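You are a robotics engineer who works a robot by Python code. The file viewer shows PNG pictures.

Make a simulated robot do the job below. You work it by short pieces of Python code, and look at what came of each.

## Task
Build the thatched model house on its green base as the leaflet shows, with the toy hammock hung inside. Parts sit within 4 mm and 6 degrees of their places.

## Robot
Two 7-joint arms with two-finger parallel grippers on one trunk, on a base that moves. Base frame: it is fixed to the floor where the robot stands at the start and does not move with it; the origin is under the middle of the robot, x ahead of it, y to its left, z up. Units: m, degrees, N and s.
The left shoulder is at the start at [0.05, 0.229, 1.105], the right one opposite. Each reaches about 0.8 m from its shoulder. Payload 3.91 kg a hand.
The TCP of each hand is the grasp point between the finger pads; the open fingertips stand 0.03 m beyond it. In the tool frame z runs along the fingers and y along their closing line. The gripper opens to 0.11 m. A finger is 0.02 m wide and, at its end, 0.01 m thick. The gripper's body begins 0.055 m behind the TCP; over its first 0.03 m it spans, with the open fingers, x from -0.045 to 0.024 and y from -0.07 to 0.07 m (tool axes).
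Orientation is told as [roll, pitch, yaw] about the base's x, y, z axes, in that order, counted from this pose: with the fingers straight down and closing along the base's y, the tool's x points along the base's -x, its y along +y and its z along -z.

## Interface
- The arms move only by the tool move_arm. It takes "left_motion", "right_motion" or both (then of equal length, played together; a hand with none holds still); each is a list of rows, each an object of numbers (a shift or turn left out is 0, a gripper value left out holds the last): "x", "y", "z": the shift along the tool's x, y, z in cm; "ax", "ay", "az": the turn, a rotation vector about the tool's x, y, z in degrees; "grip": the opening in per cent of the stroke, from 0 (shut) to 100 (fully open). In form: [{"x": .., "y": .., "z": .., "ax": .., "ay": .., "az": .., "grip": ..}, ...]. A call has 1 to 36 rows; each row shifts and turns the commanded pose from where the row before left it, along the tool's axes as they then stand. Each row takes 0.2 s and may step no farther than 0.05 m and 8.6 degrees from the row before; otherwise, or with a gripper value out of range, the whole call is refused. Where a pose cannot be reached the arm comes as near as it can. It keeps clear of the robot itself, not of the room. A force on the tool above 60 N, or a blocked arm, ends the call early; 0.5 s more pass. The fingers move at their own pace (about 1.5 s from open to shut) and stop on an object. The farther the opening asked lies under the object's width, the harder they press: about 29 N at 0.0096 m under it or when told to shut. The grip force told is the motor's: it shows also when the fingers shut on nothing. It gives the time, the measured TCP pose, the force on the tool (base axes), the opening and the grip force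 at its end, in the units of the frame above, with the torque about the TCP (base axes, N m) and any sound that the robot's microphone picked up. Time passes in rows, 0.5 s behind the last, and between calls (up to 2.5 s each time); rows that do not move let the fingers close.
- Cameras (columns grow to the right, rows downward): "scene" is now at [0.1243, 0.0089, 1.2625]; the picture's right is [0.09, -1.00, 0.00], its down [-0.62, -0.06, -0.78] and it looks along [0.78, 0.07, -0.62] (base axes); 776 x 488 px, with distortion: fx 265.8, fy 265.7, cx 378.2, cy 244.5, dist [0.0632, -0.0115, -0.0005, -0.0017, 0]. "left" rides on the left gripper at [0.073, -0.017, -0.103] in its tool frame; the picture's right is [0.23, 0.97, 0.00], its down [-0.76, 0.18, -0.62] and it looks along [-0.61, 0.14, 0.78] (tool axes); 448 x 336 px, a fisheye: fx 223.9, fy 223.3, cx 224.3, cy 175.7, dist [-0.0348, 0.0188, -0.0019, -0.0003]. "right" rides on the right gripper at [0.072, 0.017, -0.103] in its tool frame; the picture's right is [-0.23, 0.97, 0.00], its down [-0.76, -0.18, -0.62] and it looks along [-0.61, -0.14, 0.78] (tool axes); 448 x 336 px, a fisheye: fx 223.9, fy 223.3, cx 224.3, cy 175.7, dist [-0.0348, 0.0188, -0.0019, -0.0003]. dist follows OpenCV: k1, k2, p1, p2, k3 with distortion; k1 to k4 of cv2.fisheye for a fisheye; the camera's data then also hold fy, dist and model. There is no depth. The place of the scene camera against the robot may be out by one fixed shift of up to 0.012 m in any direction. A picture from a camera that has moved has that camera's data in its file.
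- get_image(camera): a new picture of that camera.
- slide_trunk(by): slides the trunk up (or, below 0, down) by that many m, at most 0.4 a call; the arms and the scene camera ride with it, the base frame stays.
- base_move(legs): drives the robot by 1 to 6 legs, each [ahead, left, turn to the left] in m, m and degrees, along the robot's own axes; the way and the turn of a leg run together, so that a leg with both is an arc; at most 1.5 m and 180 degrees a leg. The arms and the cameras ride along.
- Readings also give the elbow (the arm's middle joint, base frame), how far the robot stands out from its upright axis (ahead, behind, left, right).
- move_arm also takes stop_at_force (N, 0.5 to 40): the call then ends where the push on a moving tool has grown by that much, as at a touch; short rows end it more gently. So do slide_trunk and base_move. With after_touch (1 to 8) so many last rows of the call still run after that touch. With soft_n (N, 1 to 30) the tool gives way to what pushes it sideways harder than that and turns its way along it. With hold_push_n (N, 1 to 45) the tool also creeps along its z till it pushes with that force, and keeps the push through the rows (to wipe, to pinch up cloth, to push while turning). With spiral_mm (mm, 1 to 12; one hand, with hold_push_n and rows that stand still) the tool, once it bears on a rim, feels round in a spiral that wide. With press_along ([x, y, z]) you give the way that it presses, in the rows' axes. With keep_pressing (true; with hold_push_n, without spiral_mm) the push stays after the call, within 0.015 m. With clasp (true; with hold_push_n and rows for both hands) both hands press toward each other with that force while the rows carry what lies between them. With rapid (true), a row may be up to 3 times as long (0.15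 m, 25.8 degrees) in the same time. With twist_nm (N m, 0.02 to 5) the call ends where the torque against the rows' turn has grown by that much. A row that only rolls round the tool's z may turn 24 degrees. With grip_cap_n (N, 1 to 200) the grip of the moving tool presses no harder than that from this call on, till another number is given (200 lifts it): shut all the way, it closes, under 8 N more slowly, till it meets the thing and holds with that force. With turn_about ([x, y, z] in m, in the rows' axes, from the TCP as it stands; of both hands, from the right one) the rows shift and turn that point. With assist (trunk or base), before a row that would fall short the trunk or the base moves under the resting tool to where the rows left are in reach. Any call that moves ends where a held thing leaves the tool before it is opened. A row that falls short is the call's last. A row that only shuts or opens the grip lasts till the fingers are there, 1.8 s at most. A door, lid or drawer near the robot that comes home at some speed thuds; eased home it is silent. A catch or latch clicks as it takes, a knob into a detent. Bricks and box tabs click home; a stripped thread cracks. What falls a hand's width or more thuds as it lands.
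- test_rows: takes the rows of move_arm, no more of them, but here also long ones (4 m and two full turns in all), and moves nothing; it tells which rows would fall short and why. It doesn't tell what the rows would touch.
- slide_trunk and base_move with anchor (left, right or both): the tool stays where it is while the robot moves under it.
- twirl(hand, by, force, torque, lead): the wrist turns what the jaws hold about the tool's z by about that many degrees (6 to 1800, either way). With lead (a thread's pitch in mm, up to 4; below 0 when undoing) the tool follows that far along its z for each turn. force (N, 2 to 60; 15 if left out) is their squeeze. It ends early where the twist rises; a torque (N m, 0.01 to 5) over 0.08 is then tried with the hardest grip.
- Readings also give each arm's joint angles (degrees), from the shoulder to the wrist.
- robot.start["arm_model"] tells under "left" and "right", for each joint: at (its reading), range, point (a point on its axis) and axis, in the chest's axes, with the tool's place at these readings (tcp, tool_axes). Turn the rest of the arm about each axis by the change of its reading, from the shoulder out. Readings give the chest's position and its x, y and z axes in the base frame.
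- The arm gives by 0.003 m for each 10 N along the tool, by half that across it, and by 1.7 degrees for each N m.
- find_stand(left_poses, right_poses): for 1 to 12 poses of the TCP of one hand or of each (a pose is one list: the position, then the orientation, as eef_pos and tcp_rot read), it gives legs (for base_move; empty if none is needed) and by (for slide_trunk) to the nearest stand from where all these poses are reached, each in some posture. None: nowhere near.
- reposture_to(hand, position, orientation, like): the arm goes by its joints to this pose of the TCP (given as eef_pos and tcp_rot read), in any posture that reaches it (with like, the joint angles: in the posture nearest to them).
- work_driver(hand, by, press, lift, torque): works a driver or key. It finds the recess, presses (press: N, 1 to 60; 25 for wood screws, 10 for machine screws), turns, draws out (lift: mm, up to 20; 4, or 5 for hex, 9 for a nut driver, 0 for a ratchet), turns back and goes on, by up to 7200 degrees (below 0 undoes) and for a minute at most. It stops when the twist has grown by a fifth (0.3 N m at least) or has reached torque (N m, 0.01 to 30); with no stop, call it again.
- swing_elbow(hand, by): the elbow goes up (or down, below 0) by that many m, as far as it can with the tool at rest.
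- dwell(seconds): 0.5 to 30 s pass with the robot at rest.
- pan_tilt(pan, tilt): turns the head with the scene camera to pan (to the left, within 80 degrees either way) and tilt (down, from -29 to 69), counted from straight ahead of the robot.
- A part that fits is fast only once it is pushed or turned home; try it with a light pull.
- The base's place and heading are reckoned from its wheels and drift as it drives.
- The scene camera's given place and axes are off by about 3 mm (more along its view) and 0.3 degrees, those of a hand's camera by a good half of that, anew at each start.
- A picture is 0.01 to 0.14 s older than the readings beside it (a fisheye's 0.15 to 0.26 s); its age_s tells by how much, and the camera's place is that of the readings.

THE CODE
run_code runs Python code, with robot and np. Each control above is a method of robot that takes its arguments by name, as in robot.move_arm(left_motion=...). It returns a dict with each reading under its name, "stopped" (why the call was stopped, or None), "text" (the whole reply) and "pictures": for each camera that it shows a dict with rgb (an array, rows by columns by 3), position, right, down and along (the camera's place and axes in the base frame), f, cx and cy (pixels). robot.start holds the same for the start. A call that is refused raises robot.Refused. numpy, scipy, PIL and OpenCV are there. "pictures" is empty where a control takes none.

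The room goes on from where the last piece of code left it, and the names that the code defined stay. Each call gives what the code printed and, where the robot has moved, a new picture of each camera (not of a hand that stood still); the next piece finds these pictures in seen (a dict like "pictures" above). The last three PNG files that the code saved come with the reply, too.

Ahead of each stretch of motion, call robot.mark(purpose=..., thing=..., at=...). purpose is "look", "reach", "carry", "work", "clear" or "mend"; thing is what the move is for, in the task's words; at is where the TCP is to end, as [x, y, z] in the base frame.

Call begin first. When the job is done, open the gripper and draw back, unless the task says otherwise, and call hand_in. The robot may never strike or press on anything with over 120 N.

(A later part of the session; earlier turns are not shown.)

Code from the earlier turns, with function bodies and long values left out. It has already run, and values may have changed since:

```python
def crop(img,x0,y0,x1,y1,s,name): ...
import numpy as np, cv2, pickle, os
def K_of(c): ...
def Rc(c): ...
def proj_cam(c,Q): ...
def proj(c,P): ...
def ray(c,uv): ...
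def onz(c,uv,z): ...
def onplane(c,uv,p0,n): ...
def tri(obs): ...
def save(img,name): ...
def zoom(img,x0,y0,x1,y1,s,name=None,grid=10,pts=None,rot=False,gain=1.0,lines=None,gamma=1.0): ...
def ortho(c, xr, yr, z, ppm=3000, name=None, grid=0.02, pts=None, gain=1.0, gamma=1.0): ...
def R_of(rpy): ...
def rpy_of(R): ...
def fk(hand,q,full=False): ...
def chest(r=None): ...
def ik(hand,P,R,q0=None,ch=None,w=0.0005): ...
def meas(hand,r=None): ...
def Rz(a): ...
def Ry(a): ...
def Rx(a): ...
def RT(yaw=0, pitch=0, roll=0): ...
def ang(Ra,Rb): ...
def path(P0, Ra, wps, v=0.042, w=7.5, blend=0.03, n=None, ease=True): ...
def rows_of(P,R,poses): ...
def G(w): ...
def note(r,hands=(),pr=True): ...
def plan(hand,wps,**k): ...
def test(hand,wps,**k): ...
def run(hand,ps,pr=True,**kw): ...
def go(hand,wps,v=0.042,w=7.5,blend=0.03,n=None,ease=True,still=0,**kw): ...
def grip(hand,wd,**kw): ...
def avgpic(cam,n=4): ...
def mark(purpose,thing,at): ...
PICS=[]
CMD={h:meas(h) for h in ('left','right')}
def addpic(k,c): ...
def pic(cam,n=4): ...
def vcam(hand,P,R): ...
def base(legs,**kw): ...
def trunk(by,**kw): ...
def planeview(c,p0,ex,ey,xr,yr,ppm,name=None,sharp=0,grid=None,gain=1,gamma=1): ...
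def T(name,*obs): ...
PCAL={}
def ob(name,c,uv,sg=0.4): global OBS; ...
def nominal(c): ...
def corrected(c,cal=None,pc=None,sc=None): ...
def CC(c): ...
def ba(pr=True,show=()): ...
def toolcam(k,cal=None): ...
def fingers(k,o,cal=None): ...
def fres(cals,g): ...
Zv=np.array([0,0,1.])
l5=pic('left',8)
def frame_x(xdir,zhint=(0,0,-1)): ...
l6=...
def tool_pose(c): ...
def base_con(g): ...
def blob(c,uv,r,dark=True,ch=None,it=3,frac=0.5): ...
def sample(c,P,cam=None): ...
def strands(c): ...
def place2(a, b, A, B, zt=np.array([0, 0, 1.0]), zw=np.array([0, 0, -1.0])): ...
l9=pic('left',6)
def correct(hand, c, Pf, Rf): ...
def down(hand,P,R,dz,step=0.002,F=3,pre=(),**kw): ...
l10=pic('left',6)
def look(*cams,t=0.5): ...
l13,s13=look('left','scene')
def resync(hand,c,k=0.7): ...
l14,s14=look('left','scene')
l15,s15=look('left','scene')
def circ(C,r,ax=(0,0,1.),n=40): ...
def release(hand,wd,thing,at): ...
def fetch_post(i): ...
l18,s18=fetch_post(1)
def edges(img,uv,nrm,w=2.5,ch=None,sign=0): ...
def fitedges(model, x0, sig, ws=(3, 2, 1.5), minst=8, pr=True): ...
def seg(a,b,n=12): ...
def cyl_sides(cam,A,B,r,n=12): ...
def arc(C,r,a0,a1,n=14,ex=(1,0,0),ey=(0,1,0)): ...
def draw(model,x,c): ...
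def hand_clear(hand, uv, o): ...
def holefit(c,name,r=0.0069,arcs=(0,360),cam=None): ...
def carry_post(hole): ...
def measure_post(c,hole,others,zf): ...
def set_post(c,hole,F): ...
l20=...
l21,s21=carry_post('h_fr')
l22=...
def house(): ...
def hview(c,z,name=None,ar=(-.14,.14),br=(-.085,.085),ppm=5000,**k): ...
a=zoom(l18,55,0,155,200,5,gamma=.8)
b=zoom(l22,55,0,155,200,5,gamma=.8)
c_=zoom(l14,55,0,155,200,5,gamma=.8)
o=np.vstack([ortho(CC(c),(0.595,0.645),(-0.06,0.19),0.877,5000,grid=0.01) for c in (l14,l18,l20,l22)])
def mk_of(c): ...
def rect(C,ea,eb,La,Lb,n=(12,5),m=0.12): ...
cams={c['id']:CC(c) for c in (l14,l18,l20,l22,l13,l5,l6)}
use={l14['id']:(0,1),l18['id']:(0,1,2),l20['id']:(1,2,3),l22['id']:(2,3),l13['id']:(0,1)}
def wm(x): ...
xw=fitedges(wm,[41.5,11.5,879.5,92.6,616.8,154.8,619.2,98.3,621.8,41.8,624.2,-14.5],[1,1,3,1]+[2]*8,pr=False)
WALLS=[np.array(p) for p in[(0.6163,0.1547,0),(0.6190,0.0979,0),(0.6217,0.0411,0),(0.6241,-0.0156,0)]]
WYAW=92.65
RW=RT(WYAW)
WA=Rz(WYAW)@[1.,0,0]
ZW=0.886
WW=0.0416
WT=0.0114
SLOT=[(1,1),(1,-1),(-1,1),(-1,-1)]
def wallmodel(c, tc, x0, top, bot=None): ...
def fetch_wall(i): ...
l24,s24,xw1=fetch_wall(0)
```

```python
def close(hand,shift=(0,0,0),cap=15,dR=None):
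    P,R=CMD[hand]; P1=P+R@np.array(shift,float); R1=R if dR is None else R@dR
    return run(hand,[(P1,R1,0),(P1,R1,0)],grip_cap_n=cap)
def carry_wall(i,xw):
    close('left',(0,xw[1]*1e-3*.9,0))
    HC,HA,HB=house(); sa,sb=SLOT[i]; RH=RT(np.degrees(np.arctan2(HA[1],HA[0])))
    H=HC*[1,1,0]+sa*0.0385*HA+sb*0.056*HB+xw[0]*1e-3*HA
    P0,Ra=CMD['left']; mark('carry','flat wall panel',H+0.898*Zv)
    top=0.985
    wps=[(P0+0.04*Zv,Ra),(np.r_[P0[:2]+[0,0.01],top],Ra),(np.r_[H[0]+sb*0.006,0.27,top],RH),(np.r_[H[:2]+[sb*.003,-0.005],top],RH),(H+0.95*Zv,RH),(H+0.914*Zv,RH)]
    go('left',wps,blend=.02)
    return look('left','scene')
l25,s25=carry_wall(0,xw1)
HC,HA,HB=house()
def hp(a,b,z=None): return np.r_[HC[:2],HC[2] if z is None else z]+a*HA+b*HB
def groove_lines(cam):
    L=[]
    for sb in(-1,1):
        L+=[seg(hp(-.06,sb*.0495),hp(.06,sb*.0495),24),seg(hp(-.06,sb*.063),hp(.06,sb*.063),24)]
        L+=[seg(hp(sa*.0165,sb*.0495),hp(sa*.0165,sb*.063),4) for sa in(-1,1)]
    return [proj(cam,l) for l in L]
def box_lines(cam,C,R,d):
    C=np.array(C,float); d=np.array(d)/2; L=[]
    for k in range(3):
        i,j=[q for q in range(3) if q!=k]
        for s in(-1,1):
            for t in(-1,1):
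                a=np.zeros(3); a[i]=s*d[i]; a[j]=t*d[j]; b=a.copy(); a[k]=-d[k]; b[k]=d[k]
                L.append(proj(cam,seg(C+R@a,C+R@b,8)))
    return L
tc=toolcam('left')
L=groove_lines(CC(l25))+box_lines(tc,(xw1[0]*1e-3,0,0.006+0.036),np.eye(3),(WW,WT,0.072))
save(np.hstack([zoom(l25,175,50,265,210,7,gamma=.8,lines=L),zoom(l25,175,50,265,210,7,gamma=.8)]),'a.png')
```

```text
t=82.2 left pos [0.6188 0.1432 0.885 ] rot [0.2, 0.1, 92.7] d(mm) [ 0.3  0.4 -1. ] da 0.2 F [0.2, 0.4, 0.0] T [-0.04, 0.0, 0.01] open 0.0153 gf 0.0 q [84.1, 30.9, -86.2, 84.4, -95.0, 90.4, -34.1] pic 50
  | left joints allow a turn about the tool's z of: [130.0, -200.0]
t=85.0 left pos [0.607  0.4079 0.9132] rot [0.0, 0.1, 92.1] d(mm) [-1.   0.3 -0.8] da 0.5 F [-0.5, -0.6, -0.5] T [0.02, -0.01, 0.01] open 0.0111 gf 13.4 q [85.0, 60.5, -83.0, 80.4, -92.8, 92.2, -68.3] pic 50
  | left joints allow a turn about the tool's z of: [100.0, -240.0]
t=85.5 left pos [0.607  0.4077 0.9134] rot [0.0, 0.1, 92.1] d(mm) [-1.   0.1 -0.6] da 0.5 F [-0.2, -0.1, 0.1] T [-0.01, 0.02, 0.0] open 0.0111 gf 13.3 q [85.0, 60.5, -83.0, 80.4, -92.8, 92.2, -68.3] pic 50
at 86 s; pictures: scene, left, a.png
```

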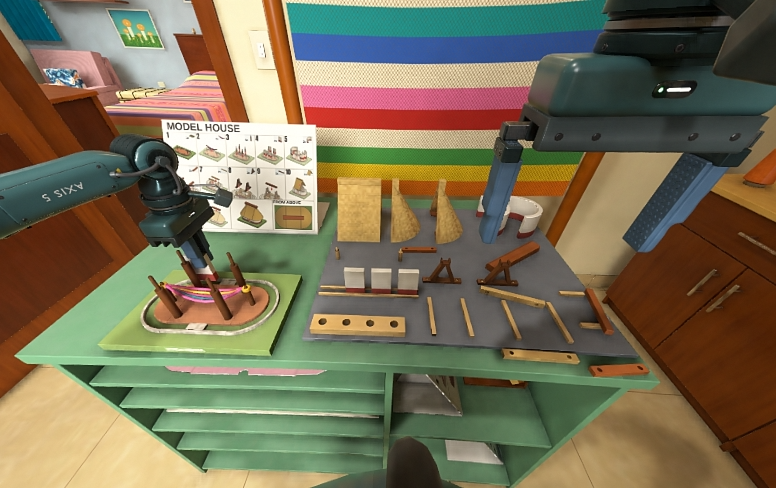

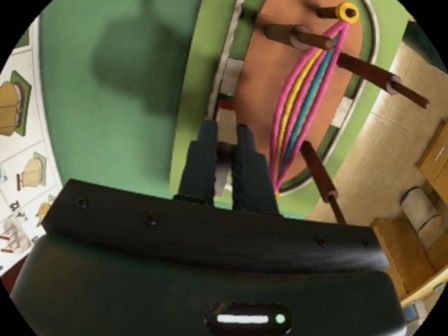

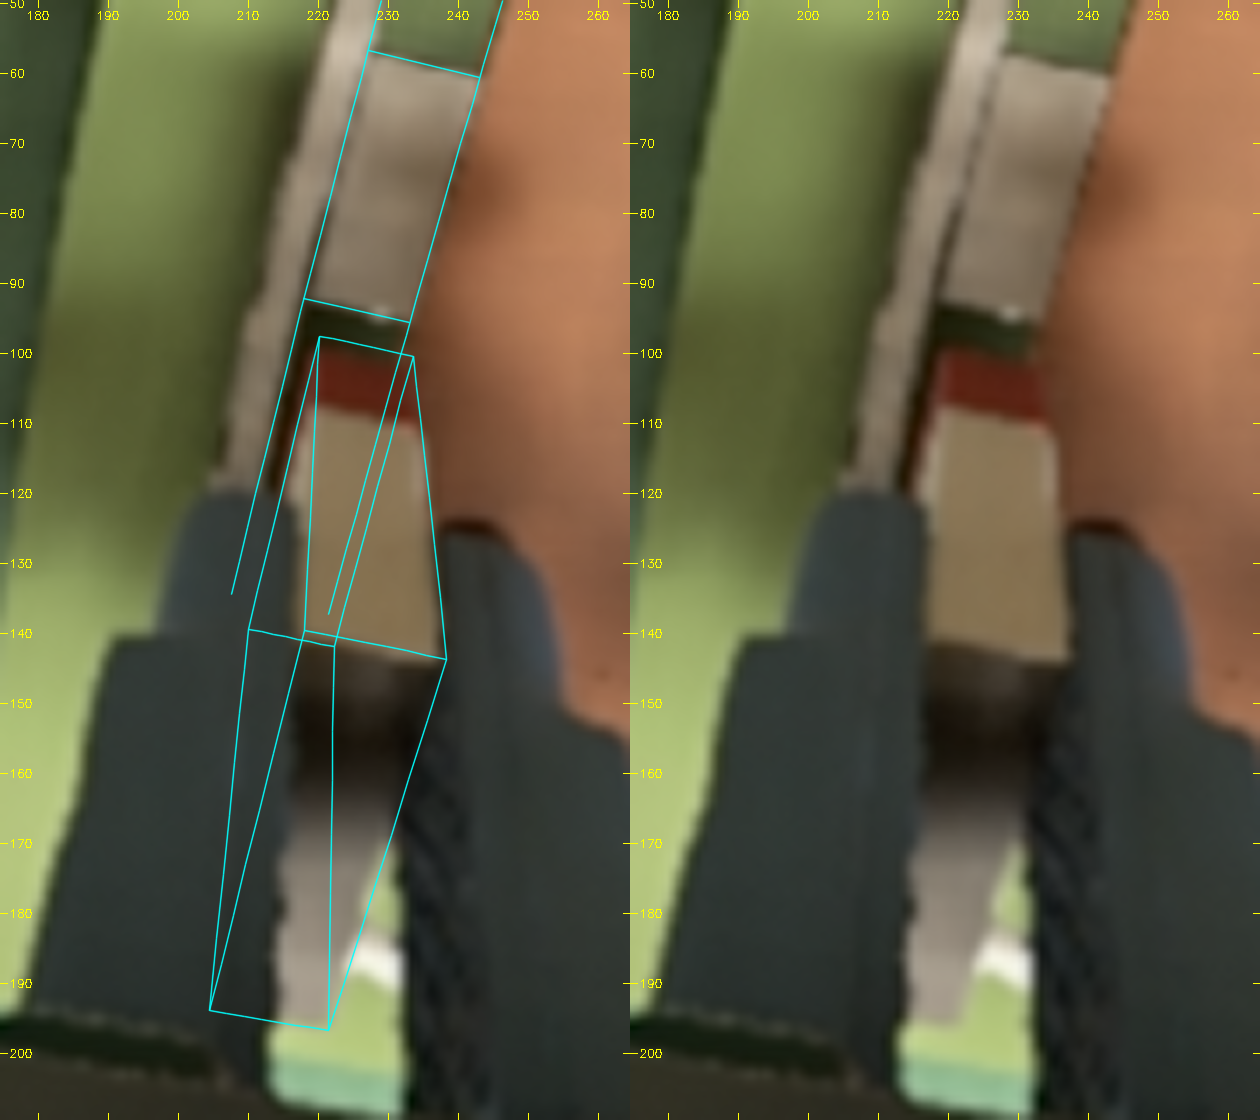

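```python
def close(hand,shift=(0,0,0),cap=15,dR=None,pre=None):
    P,R=CMD[hand]; P1=P+R@np.array(shift,float); R1=R if dR is None else R@dR
    ps=[(P1,R1,pre)] if (np.linalg.norm(shift)>3e-4 or dR is not None) else []
    if not ps: P1,R1=P,R
    r=run(hand,ps+[(P1,R1,0)],grip_cap_n=cap)
    if r[hand+'_finger_force']<0.5*min(cap,20):
        r=robot.dwell(seconds=0.5); note(r,[hand])
    return r
def dims(x):
    out=[]
    for c in (l9,l10,l15,l21):
        cam=CC(c); mk=mk_of(c); fw,sl,ki,ko=np.array(x[:4])*1e-3
        for sb in(-1,1):
            out+=[(cam,c['rgb'],seg(hp(sa*.02,sb*fw),hp(sa*.058,sb*fw)),dict(mask=mk,ch=(1,-1,0))) for sa in(-1,1)]
            out+=[(cam,c['rgb'],seg(hp(sa*sl,sb*.052),hp(sa*sl,sb*.060),6),dict(mask=mk)) for sa in(-1,1)]
            out+=[(cam,c['rgb'],seg(hp(-.058,sb*ko),hp(.058,sb*ko),24),dict(mask=mk,ch=(0,0,1)))]
        out+=[(cam,c['rgb'],arc(hp(x[4]*1e-3*sa,0),x[5]*1e-3,-80,80,30,sa*HA,HB),dict(mask=mk,ch=(1,-1,0))) for sa in(-1,1)]
        out+=[(cam,c['rgb'],arc(hp(x[4]*1e-3*sa,0),x[6]*1e-3,-80,80,30,sa*HA,HB),dict(mask=mk,ch=(0,0,1))) for sa in(-1,1)]
    return out
print(fitedges(dims,[49.5,16.5,63,68.5,60,49.3,68.5],[1,1,1,1,1,1,1],ws=(2,1.5),pr=False).round(2))
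def housefit(c,extra=None,pr=True,parts=('floor','sill','kerb'),mask2=None):
    # how the house lies in this picture: shift (mm) and turn of it against the model
    cam=CC(c); m0=mk_of(c) or (lambda uv:np.ones(len(uv),bool)); mk=m0 if mask2 is None else (lambda uv:m0(uv)&mask2(uv))
    def m(x):
        f=lambda P:(np.array(P)-HC)@Rz(x[2]).T+HC+np.r_[x[:2],x[3]]*1e-3; out=[]
        for sb in(-1,1):
            if 'floor' in parts: out+=[(cam,c['rgb'],f(seg(hp(sa*.02,sb*.0495),hp(sa*.058,sb*.0495))),dict(mask=mk,ch=(1,-1,0))) for sa in(-1,1)]
            if 'sill' in parts: out+=[(cam,c['rgb'],f(seg(hp(sa*.0165,sb*.052),hp(sa*.0165,sb*.060),6)),dict(mask=mk,wt=1.5)) for sa in(-1,1)]
            if 'kerb' in parts: out+=[(cam,c['rgb'],f(seg(hp(-.058,sb*.0685),hp(.058,sb*.0685),24)),dict(mask=mk,ch=(0,0,1)))]
        if 'floor' in parts: out+=[(cam,c['rgb'],f(arc(hp(.06*sa,0),.0493,-80,80,30,sa*HA,HB)),dict(mask=mk,ch=(1,-1,0))) for sa in(-1,1)]
        if 'kerb' in parts: out+=[(cam,c['rgb'],f(arc(hp(.06*sa,0),.0685,-80,80,30,sa*HA,HB)),dict(mask=mk,ch=(0,0,1))) for sa in(-1,1)]
        return out
    x=fitedges(m,[0,0,0,0],[2,2,.3,.8],pr=False)
    if pr: print('house in picture',x.round(2))
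    return x,m
x,m=housefit(l25)
zoom(l25,130,0,400,220,5,'a.png',gamma=.8,lines=draw(m,x,l25),grid=20);
```

```text
[49.6  16.34 63.   68.45 59.97 48.85 68.95]
house in picture [-0.3  -0.18  0.13  0.58]
at 86 s; pictures: a.png
```

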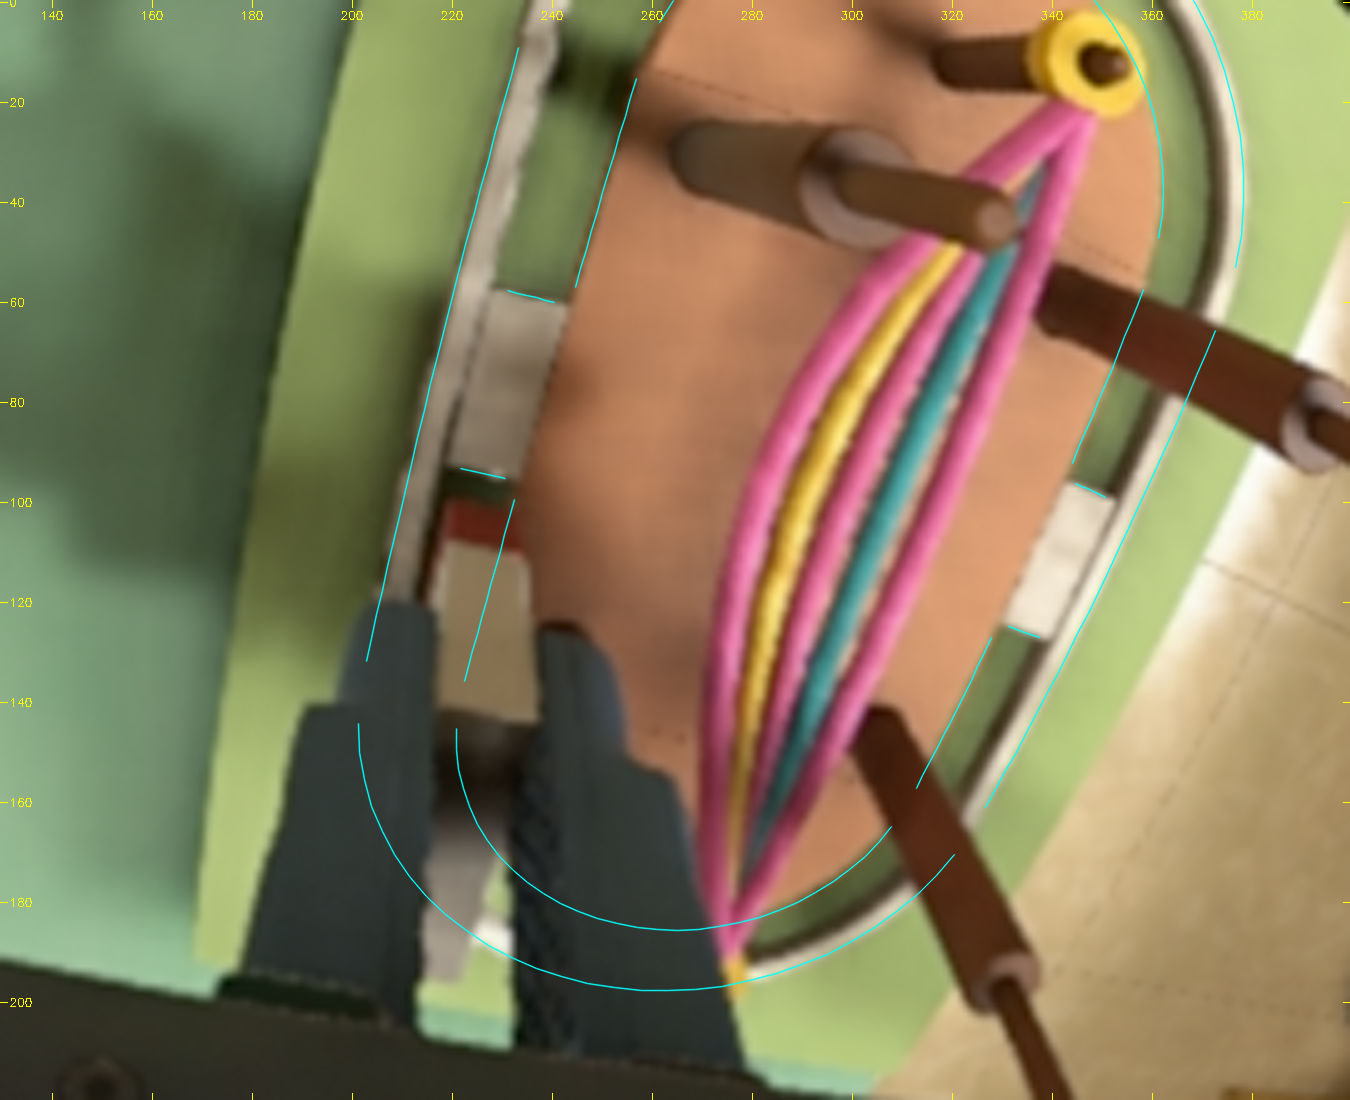

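```python
WW=0.0412; WT=0.0111; WH=0.072
def lock(c,x):
    # put the picture's pose where the house model fits it
    cam=CC(c); Rn=Rz(-x[2]); pn=Rn@(cam['position']-HC-np.r_[x[:2],x[3]]*1e-3)+HC
    pc=PCAL.get(c['id'],np.zeros(6)).copy(); pc[:3]+=(pn-cam['position'])*1000; pc[5]-=x[2]; PCAL[c['id']]=pc
def wall_in_hand(c,x0):
    tc=toolcam('left'); mk=mk_of(c)
    def m(x):
        R=Ry(x[3])@Rx(x[4]); C=np.array(x[:3])*1e-3; f=lambda P:C+np.array(P)@R.T
        e=lambda X,Z,n=6:f(seg((X,-WT*.25,Z),(X,WT*.25,Z),n))
        o=[e(WW/2,0),e(WW/2,WH),f(seg((-WW/2,.0005,0),(-WW/2,.004,0),4)),f(seg((WW/2,WT/2,.035),(WW/2,WT/2,.066)))]
        return [(tc,c['rgb'],L) for L in o]+[(tc,c['rgb'],f(seg((WW/2,-WT/2,.058),(WW/2,-WT/2,.07),4)),dict(wt=.3))]
    x=fitedges(m,[x0[0],0,6,0,0],[1.5,.3,.6,.6,.4],ws=(2.5,1.5),minst=5)
    R=Ry(x[3])@Rx(x[4]); return np.array(x[:3])*1e-3+R@[0,0,WH],R,m,x
def set_wall(i,c,xw,go_=True):
    x,m=housefit(c); lock(c,x); resync('left',c,1.0)
    B,Rw,m2,x2=wall_in_hand(c,xw); sa,sb=SLOT[i]
    P0,Ra=CMD['left']; RH=RT(np.degrees(np.arctan2(HA[1],HA[0])))
    P1=hp(sa*0.0381,sb*0.0561)-RH@B; print('bottom in tool',B,'move',(P1-P0)*1000)
    L=draw(m2,x2,c)+groove_lines(CC(c))
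    save(np.hstack([zoom(c,175,40,275,210,7,gamma=.8,lines=L),zoom(c,175,40,275,210,7,gamma=.8)]),'c.png')
    return P1,RH
def lower_wall(P1,RH):
    r=down('left',P1+0.003*Zv,RH,0.016,step=0.003,F=4,pre=[(P1+0.007*Zv,RH,None),(P1+0.003*Zv,RH,None)])
    d=P1[2]-meas('left')[0][2]; print('depth',d); return d
P1,RH=set_wall(0,l25,xw1)
if np.linalg.norm((P1-CMD['left'][0])[:2])<0.003:
    lower_wall(P1,RH)
    l26,s26=look('left','scene')
    x,m=housefit(l26); lock(l26,x); print(tool_pose(l26)[0]-P1)
    zoom(l26,175,40,275,210,7,'a.png',gamma=.8)
```

```text
house in picture [-0.3  -0.18  0.13  0.58]
resync [-0.9 -0.1 -1.1] [-0.04 -0.06  0.31]
fit [-11.54   0.41   6.47  -0.39   0.12] +- [0.35 0.39 0.61 0.19 0.39] res [(6, -0.1), (6, -0.2), (4, 0.4), (11, -0.2), (1, 1.4)]
bottom in tool [-0.012   0.0003  0.0785] move [ 1.317  -1.6334 -9.1155]
t=87.7 left pos [0.6087 0.4063 0.8969] rot [0.0, 0.0, 91.6] d(mm) [0. 0. 0.] da 0.0 F [-0.1, 0.5, -1.1] T [0.02, 0.02, 0.0] open 0.0111 gf 13.4 q [83.3, 60.2, -83.3, 80.0, -93.4, 90.3, -68.8] pic 52
STOPPED stopped in row 8 (left hand): the force on the tool changed by as much as was asked; the commanded pose now lies on the row's line, as far along as the tool got
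  | left joints allow a turn about the tool's z of: [100.0, -240.0] | stopped in row 8 (left hand): the force on the tool changed by as much as was asked; the commanded pose now lies on the row's line, as far along as the tool got
depth 0.006880257177623417
t=88.2 left pos [0.6087 0.4063 0.8969] rot [0.0, 0.0, 91.6] d(mm) [0.3 0.4 0. ] da 0.1 F [-0.4, 0.0, -0.7] T [0.0, -0.02, -0.01] open 0.0111 gf 13.2 q [83.3, 60.2, -83.3, 80.1, -93.4, 90.2, -68.8] pic 52
house in picture [-0.12  0.01  0.11  0.53]
[ 0.      0.0004 -0.007 ]
at 88 s; pictures: scene, left, c.png, a.png
```

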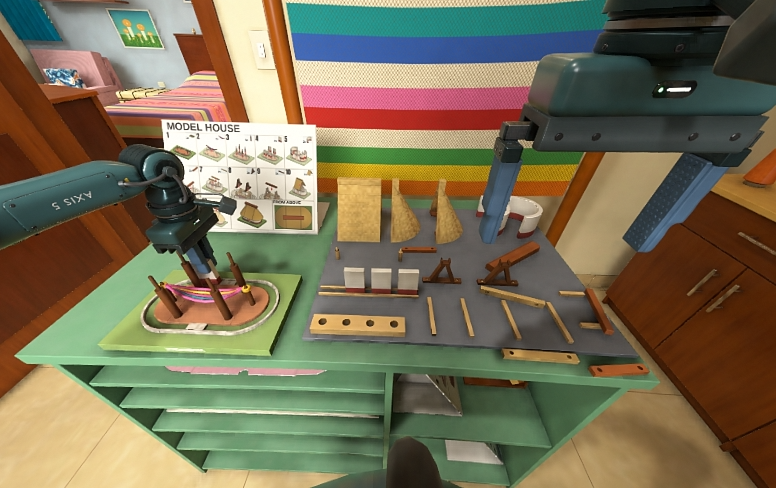

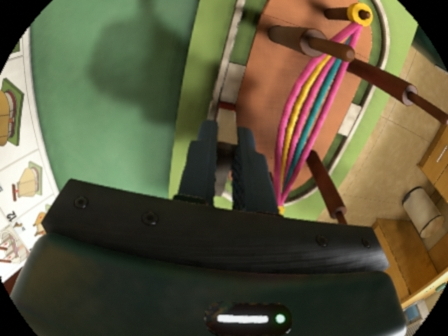

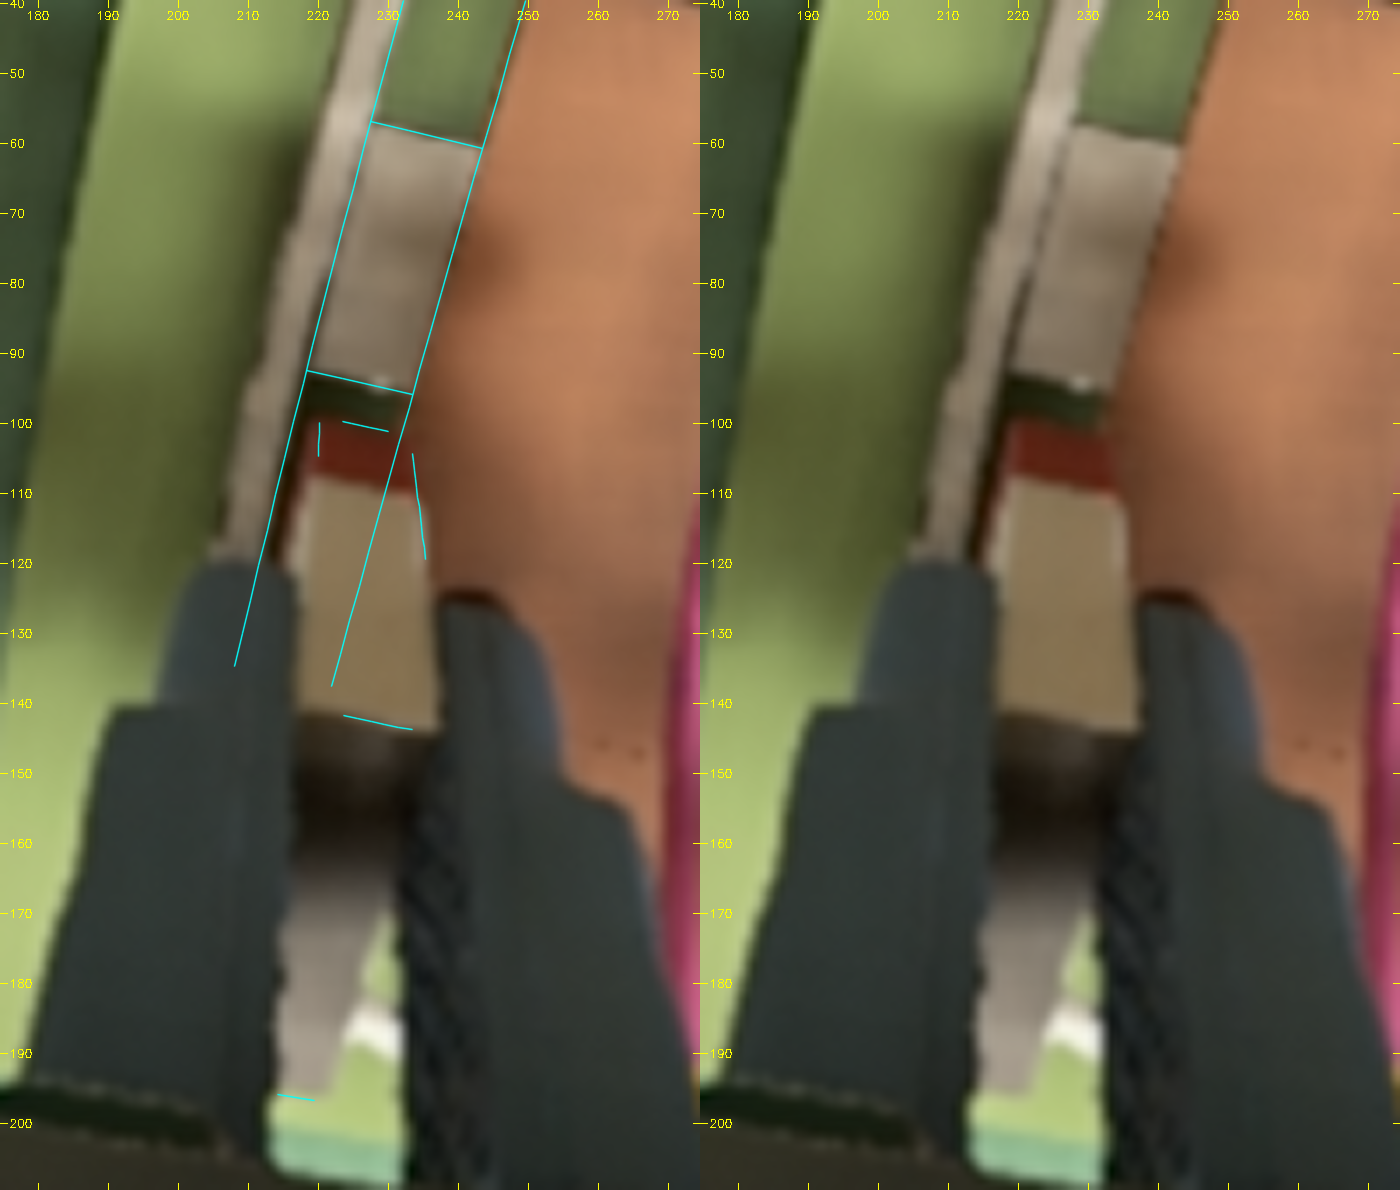

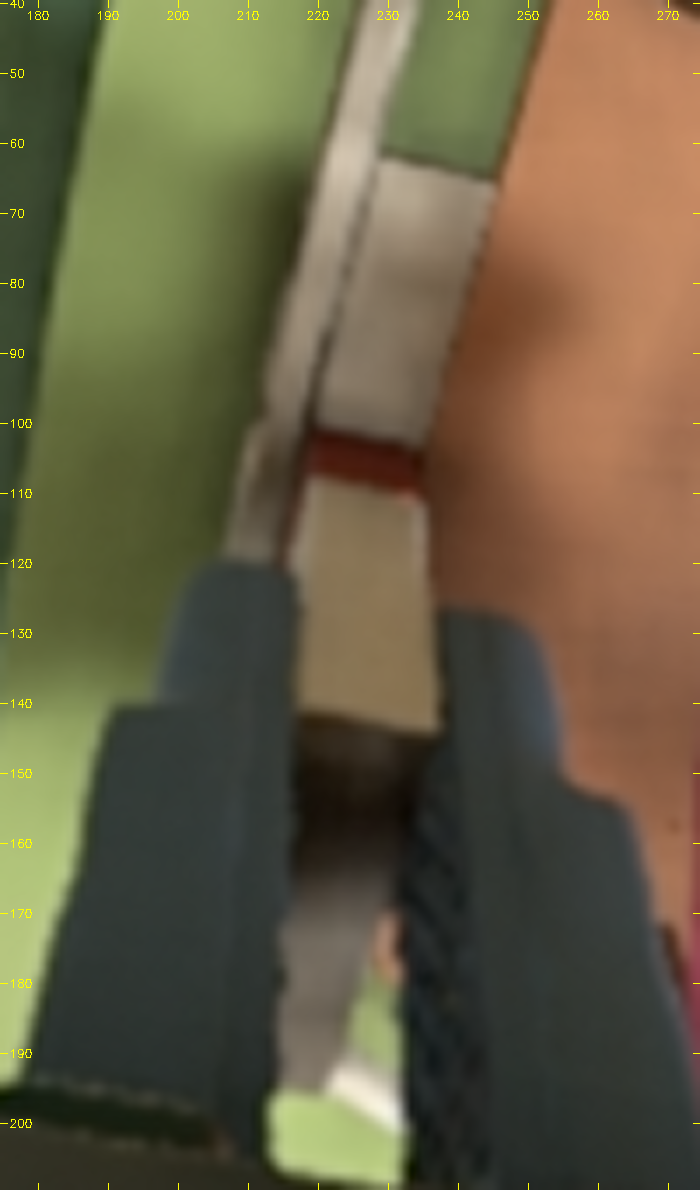

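```python
release('left',0.018,'flat wall panel',CMD['left'][0]+0.085*Zv)
l27,s27,xw2=fetch_wall(1)
```

```text
t=91.8 left pos [0.6194 0.0867 0.8855] rot [0.1, 0.1, 92.2] d(mm) [-0.2  0.8 -0.5] da 0.5 F [-0.3, -0.1, 0.6] T [-0.03, 0.01, -0.01] open 0.0302 gf 0.0 q [84.6, 22.5, -86.2, 80.3, -95.1, 90.8, -30.2] pic 54
  | left joints allow a turn about the tool's z of: [140.0, -200.0]
t=92.3 left pos [0.6193 0.0867 0.8858] rot [0.1, 0.2, 92.2] d(mm) [-0.3  0.8 -0.2] da 0.5 F [-0.3, -0.2, 0.7] T [0.01, 0.0, -0.04] open 0.0302 gf 0.0 q [84.7, 22.5, -86.2, 80.4, -95.0, 90.8, -30.2] pic 54
fit [-9.59 -1.38  4.53 -0.62  0.06] +- [0.47 0.13 0.68 0.48 0.3 ] res [(9, 0.5), (10, -0.2), (5, -0.1), (5, 0.0)]
at 92 s; pictures: scene, left, a.png, b.png
```

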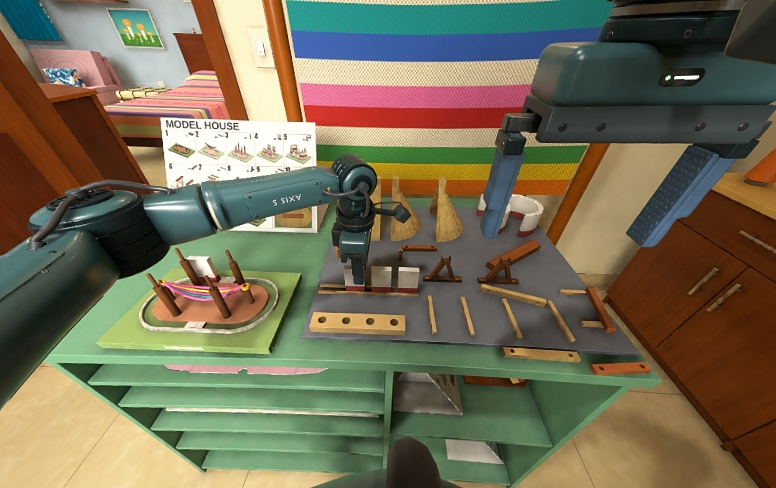

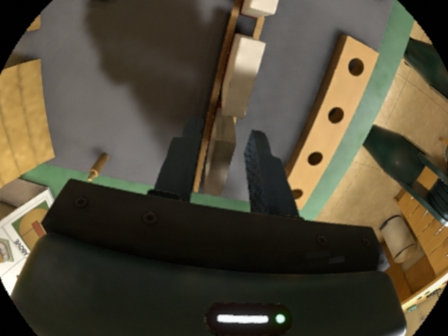

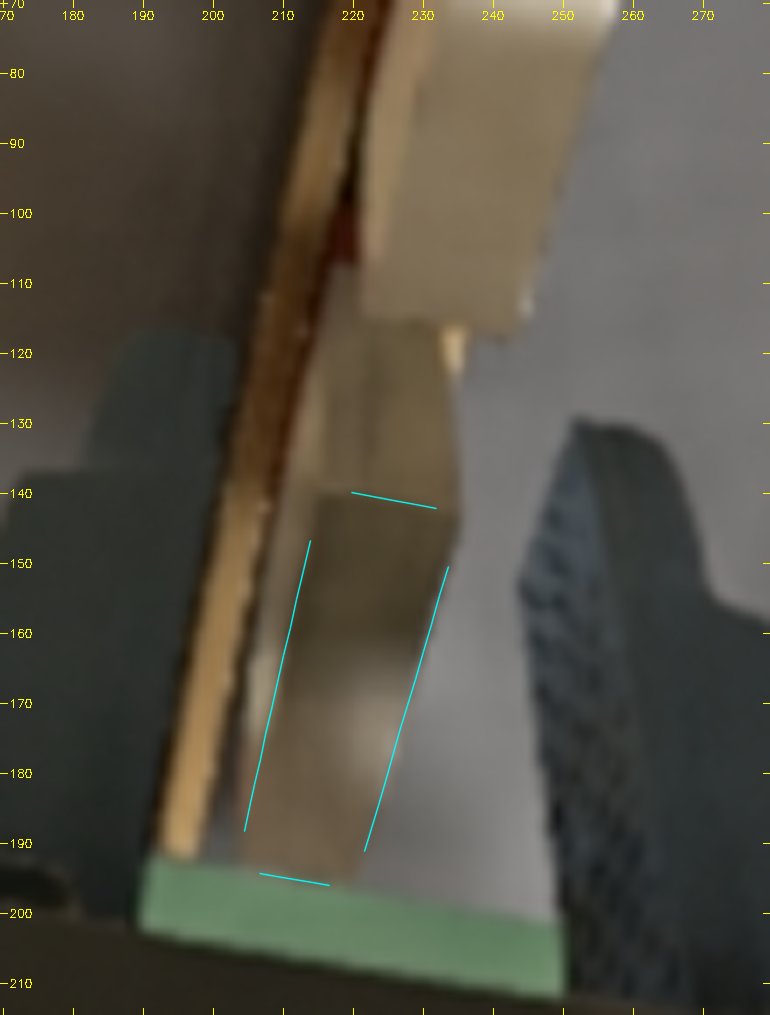

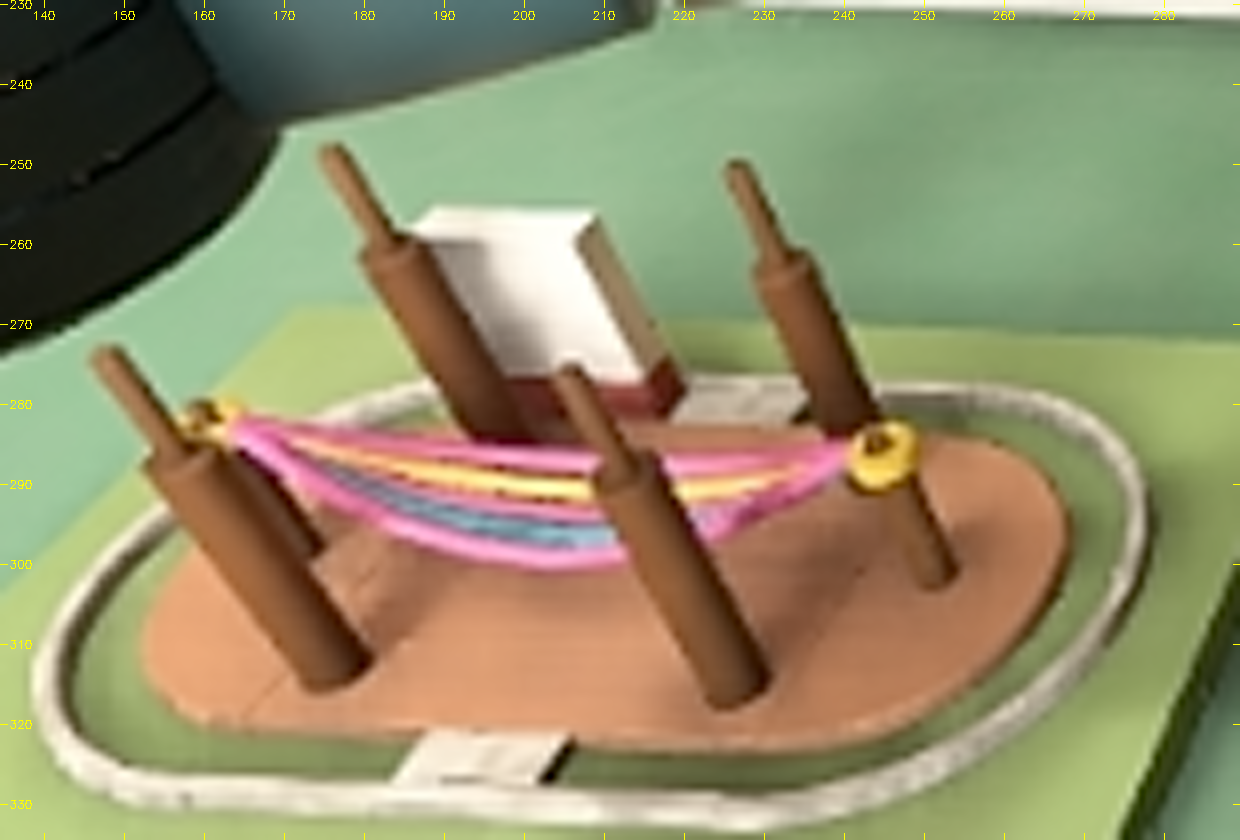

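```python
xw2=np.array([-11.2,-1.5,6,0,0])
l28,s28=carry_wall(1,xw2)
P1,RH=set_wall(1,l28,xw2)
```

```text
t=94.1 left pos [0.6211 0.0854 0.8857] rot [0.1, 0.2, 92.6] d(mm) [ 0.2 -0.6 -0.3] da 0.2 F [-0.5, 0.1, 0.3] T [0.02, 0.02, -0.03] open 0.0111 gf 13.2 q [84.6, 22.3, -86.2, 79.9, -95.1, 90.7, -30.0] pic 56
  | left joints allow a turn about the tool's z of: [140.0, -200.0]
t=97.3 left pos [0.4975 0.4065 0.9137] rot [0.0, 0.1, 91.4] d(mm) [ 1.5  2.6 -0.3] da 0.3 F [-0.2, 0.1, 1.5] T [-0.02, 0.02, 0.01] open 0.0111 gf 12.9 q [79.6, 79.5, -78.6, 108.1, -91.3, 91.8, -60.2] pic 56
  | left joints allow a turn about the tool's z of: [110.0, -230.0]
t=97.8 left pos [0.4974 0.4063 0.9138] rot [-0.1, 0.1, 91.4] d(mm) [ 1.4  2.4 -0.2] da 0.3 F [0.8, 0.4, -0.4] T [0.0, 0.01, -0.01] open 0.0111 gf 12.7 q [79.6, 79.5, -78.5, 108.2, -91.3, 91.8, -60.2] pic 56
house in picture [ 0.53  0.61 -0.   -0.21]
resync [0.2 1.5 0.3] [-0.06 -0.05 -0.29]
fit [-11.77  -0.19   6.22  -0.64  -0.19] +- [0.27 0.29 0.43 0.17 0.32] res [(6, 0.0), (6, -0.1), (4, -0.0), (12, -0.1), (4, 0.8)]
bottom in tool [-0.0126  0.      0.0782] move [ -0.2253  -3.2372 -10.7871]
at 98 s; pictures: scene, left, c.png
```

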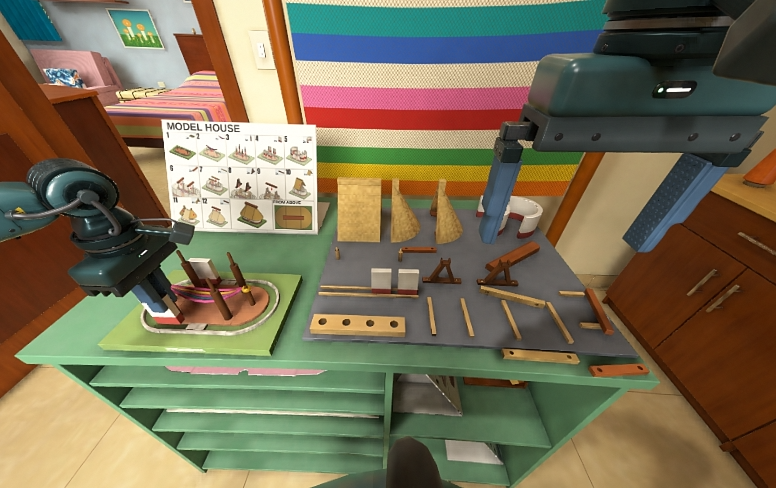

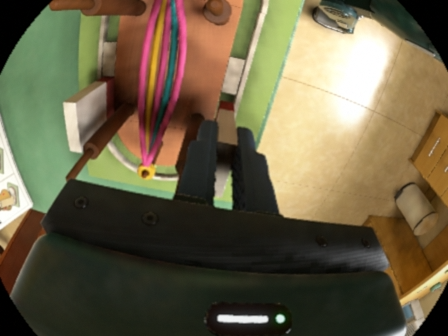

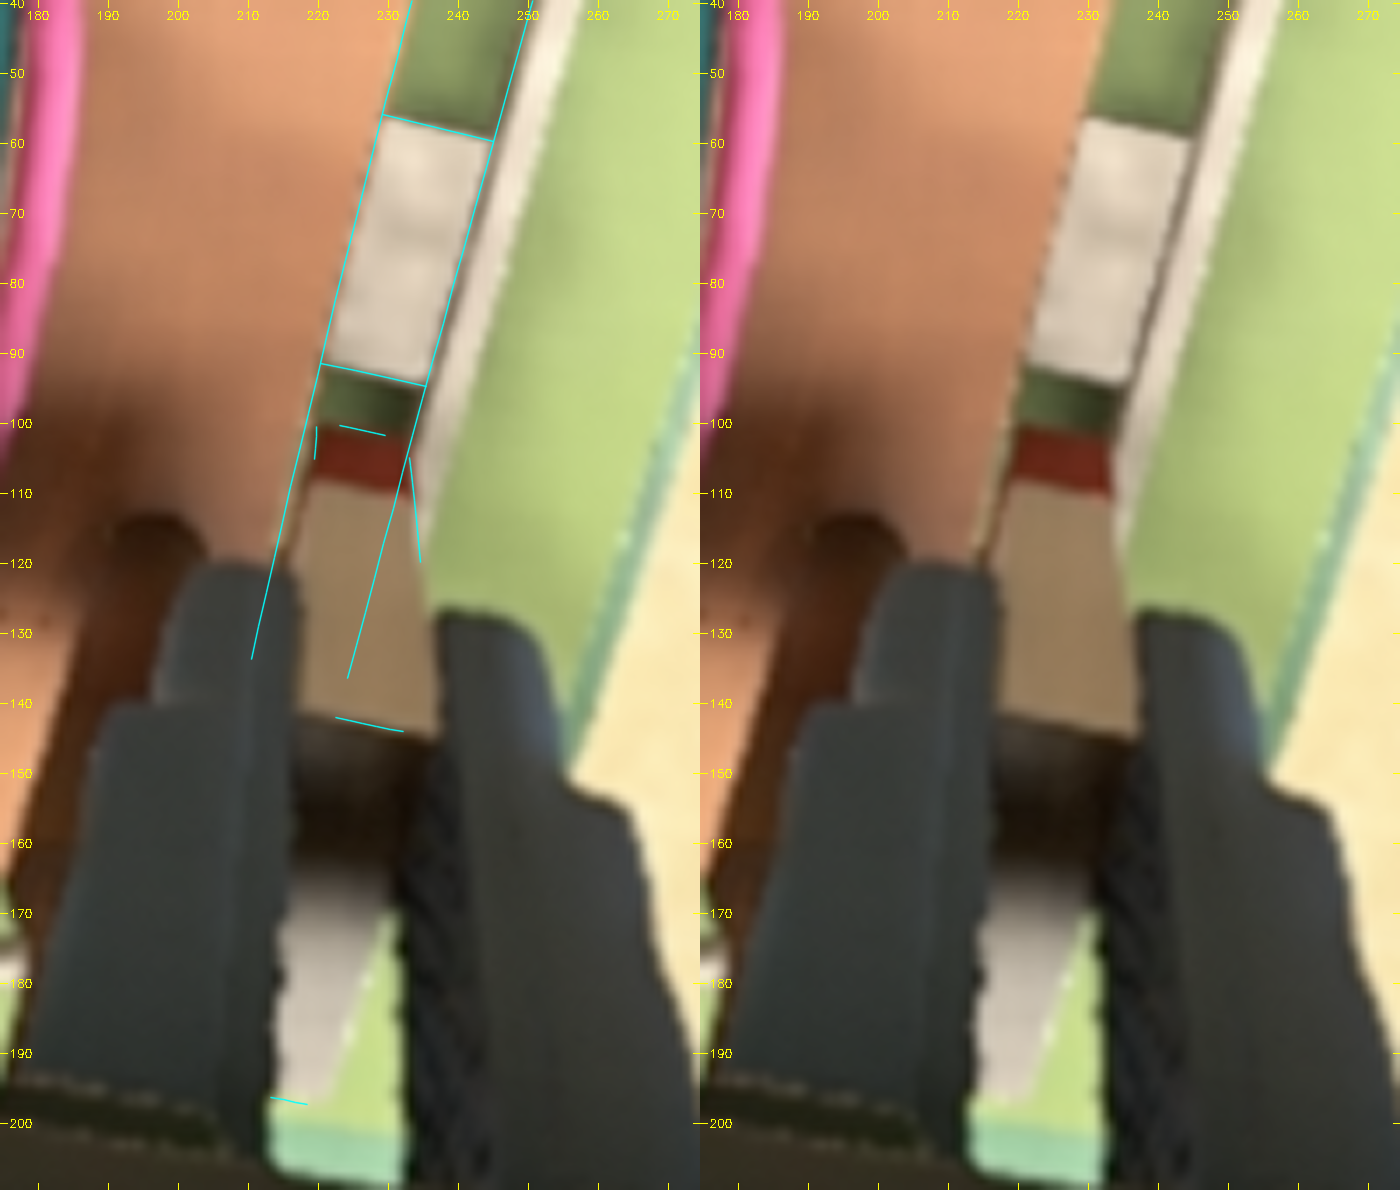

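```python
WH=0.070
P1,RH=set_wall(1,l28,xw2)
d=lower_wall(P1,RH)
print('tcp z',meas('left')[0][2])
if meas('left')[0][2]<0.8995:
    release('left',0.018,'flat wall panel',CMD['left'][0]+0.085*Zv)
    l29,s29,xw3=fetch_wall(2)
```

```text
house in picture [ 0. -0. -0.  0.]
resync [-0.  0. -0.] [0. 0. 0.]
fit [-11.42  -0.29   5.71  -0.25  -0.1 ] +- [0.27 0.33 0.43 0.17 0.33] res [(6, 0.0), (6, -0.0), (4, -0.2), (12, -0.2), (4, 0.8)]
bottom in tool [-0.0117 -0.0002  0.0757] move [ -0.4527  -2.399  -13.2946]
t=99.7 left pos [0.4961 0.4023 0.8959] rot [0.0, 0.1, 91.4] d(mm) [0. 0. 0.] da 0.0 F [0.1, -0.1, 0.0] T [-0.01, -0.02, -0.02] open 0.0111 gf 13.5 q [79.5, 79.4, -81.9, 108.5, -92.4, 88.5, -59.6] pic 58
STOPPED stopped in row 7 (left hand): the force on the tool changed by as much as was asked; the commanded pose now lies on the row's line, as far along as the tool got
  | left joints allow a turn about the tool's z of: [110.0, -230.0] | stopped in row 7 (left hand): the force on the tool changed by as much as was asked; the commanded pose now lies on the row's line, as far along as the tool got
depth 0.00512322814451982
tcp z 0.8959
t=103.4 left pos [0.6209 0.053  0.8867] rot [-0.1, 0.0, 92.6] d(mm) [-0.2 -0.1  0.7] da 0.1 F [-0.1, 0.6, -0.4] T [0.02, 0.0, -0.03] open 0.0299 gf 0.1 q [81.9, 16.4, -83.7, 75.6, -98.7, 92.0, -28.9] pic 58
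  | left joints allow a turn about the tool's z of: [140.0, -200.0]
t=103.9 left pos [0.6207 0.053  0.8871] rot [-0.1, 0.0, 92.6] d(mm) [-0.4 -0.1  1.1] da 0.1 F [-0.3, -0.2, -0.2] T [-0.06, 0.01, -0.01] open 0.0299 gf 0.0 q [81.9, 16.4, -83.6, 75.7, -98.7, 92.0, -28.9] pic 58
fit [12.18  0.73  7.08 -0.13  0.05] +- [0.28 0.13 0.62 0.33 0.3 ] res [(11, -0.2), (12, 0.1), (4, 0.1), (5, -0.1)]
at 104 s; pictures: scene, left, c.png, a.png, b.png
```

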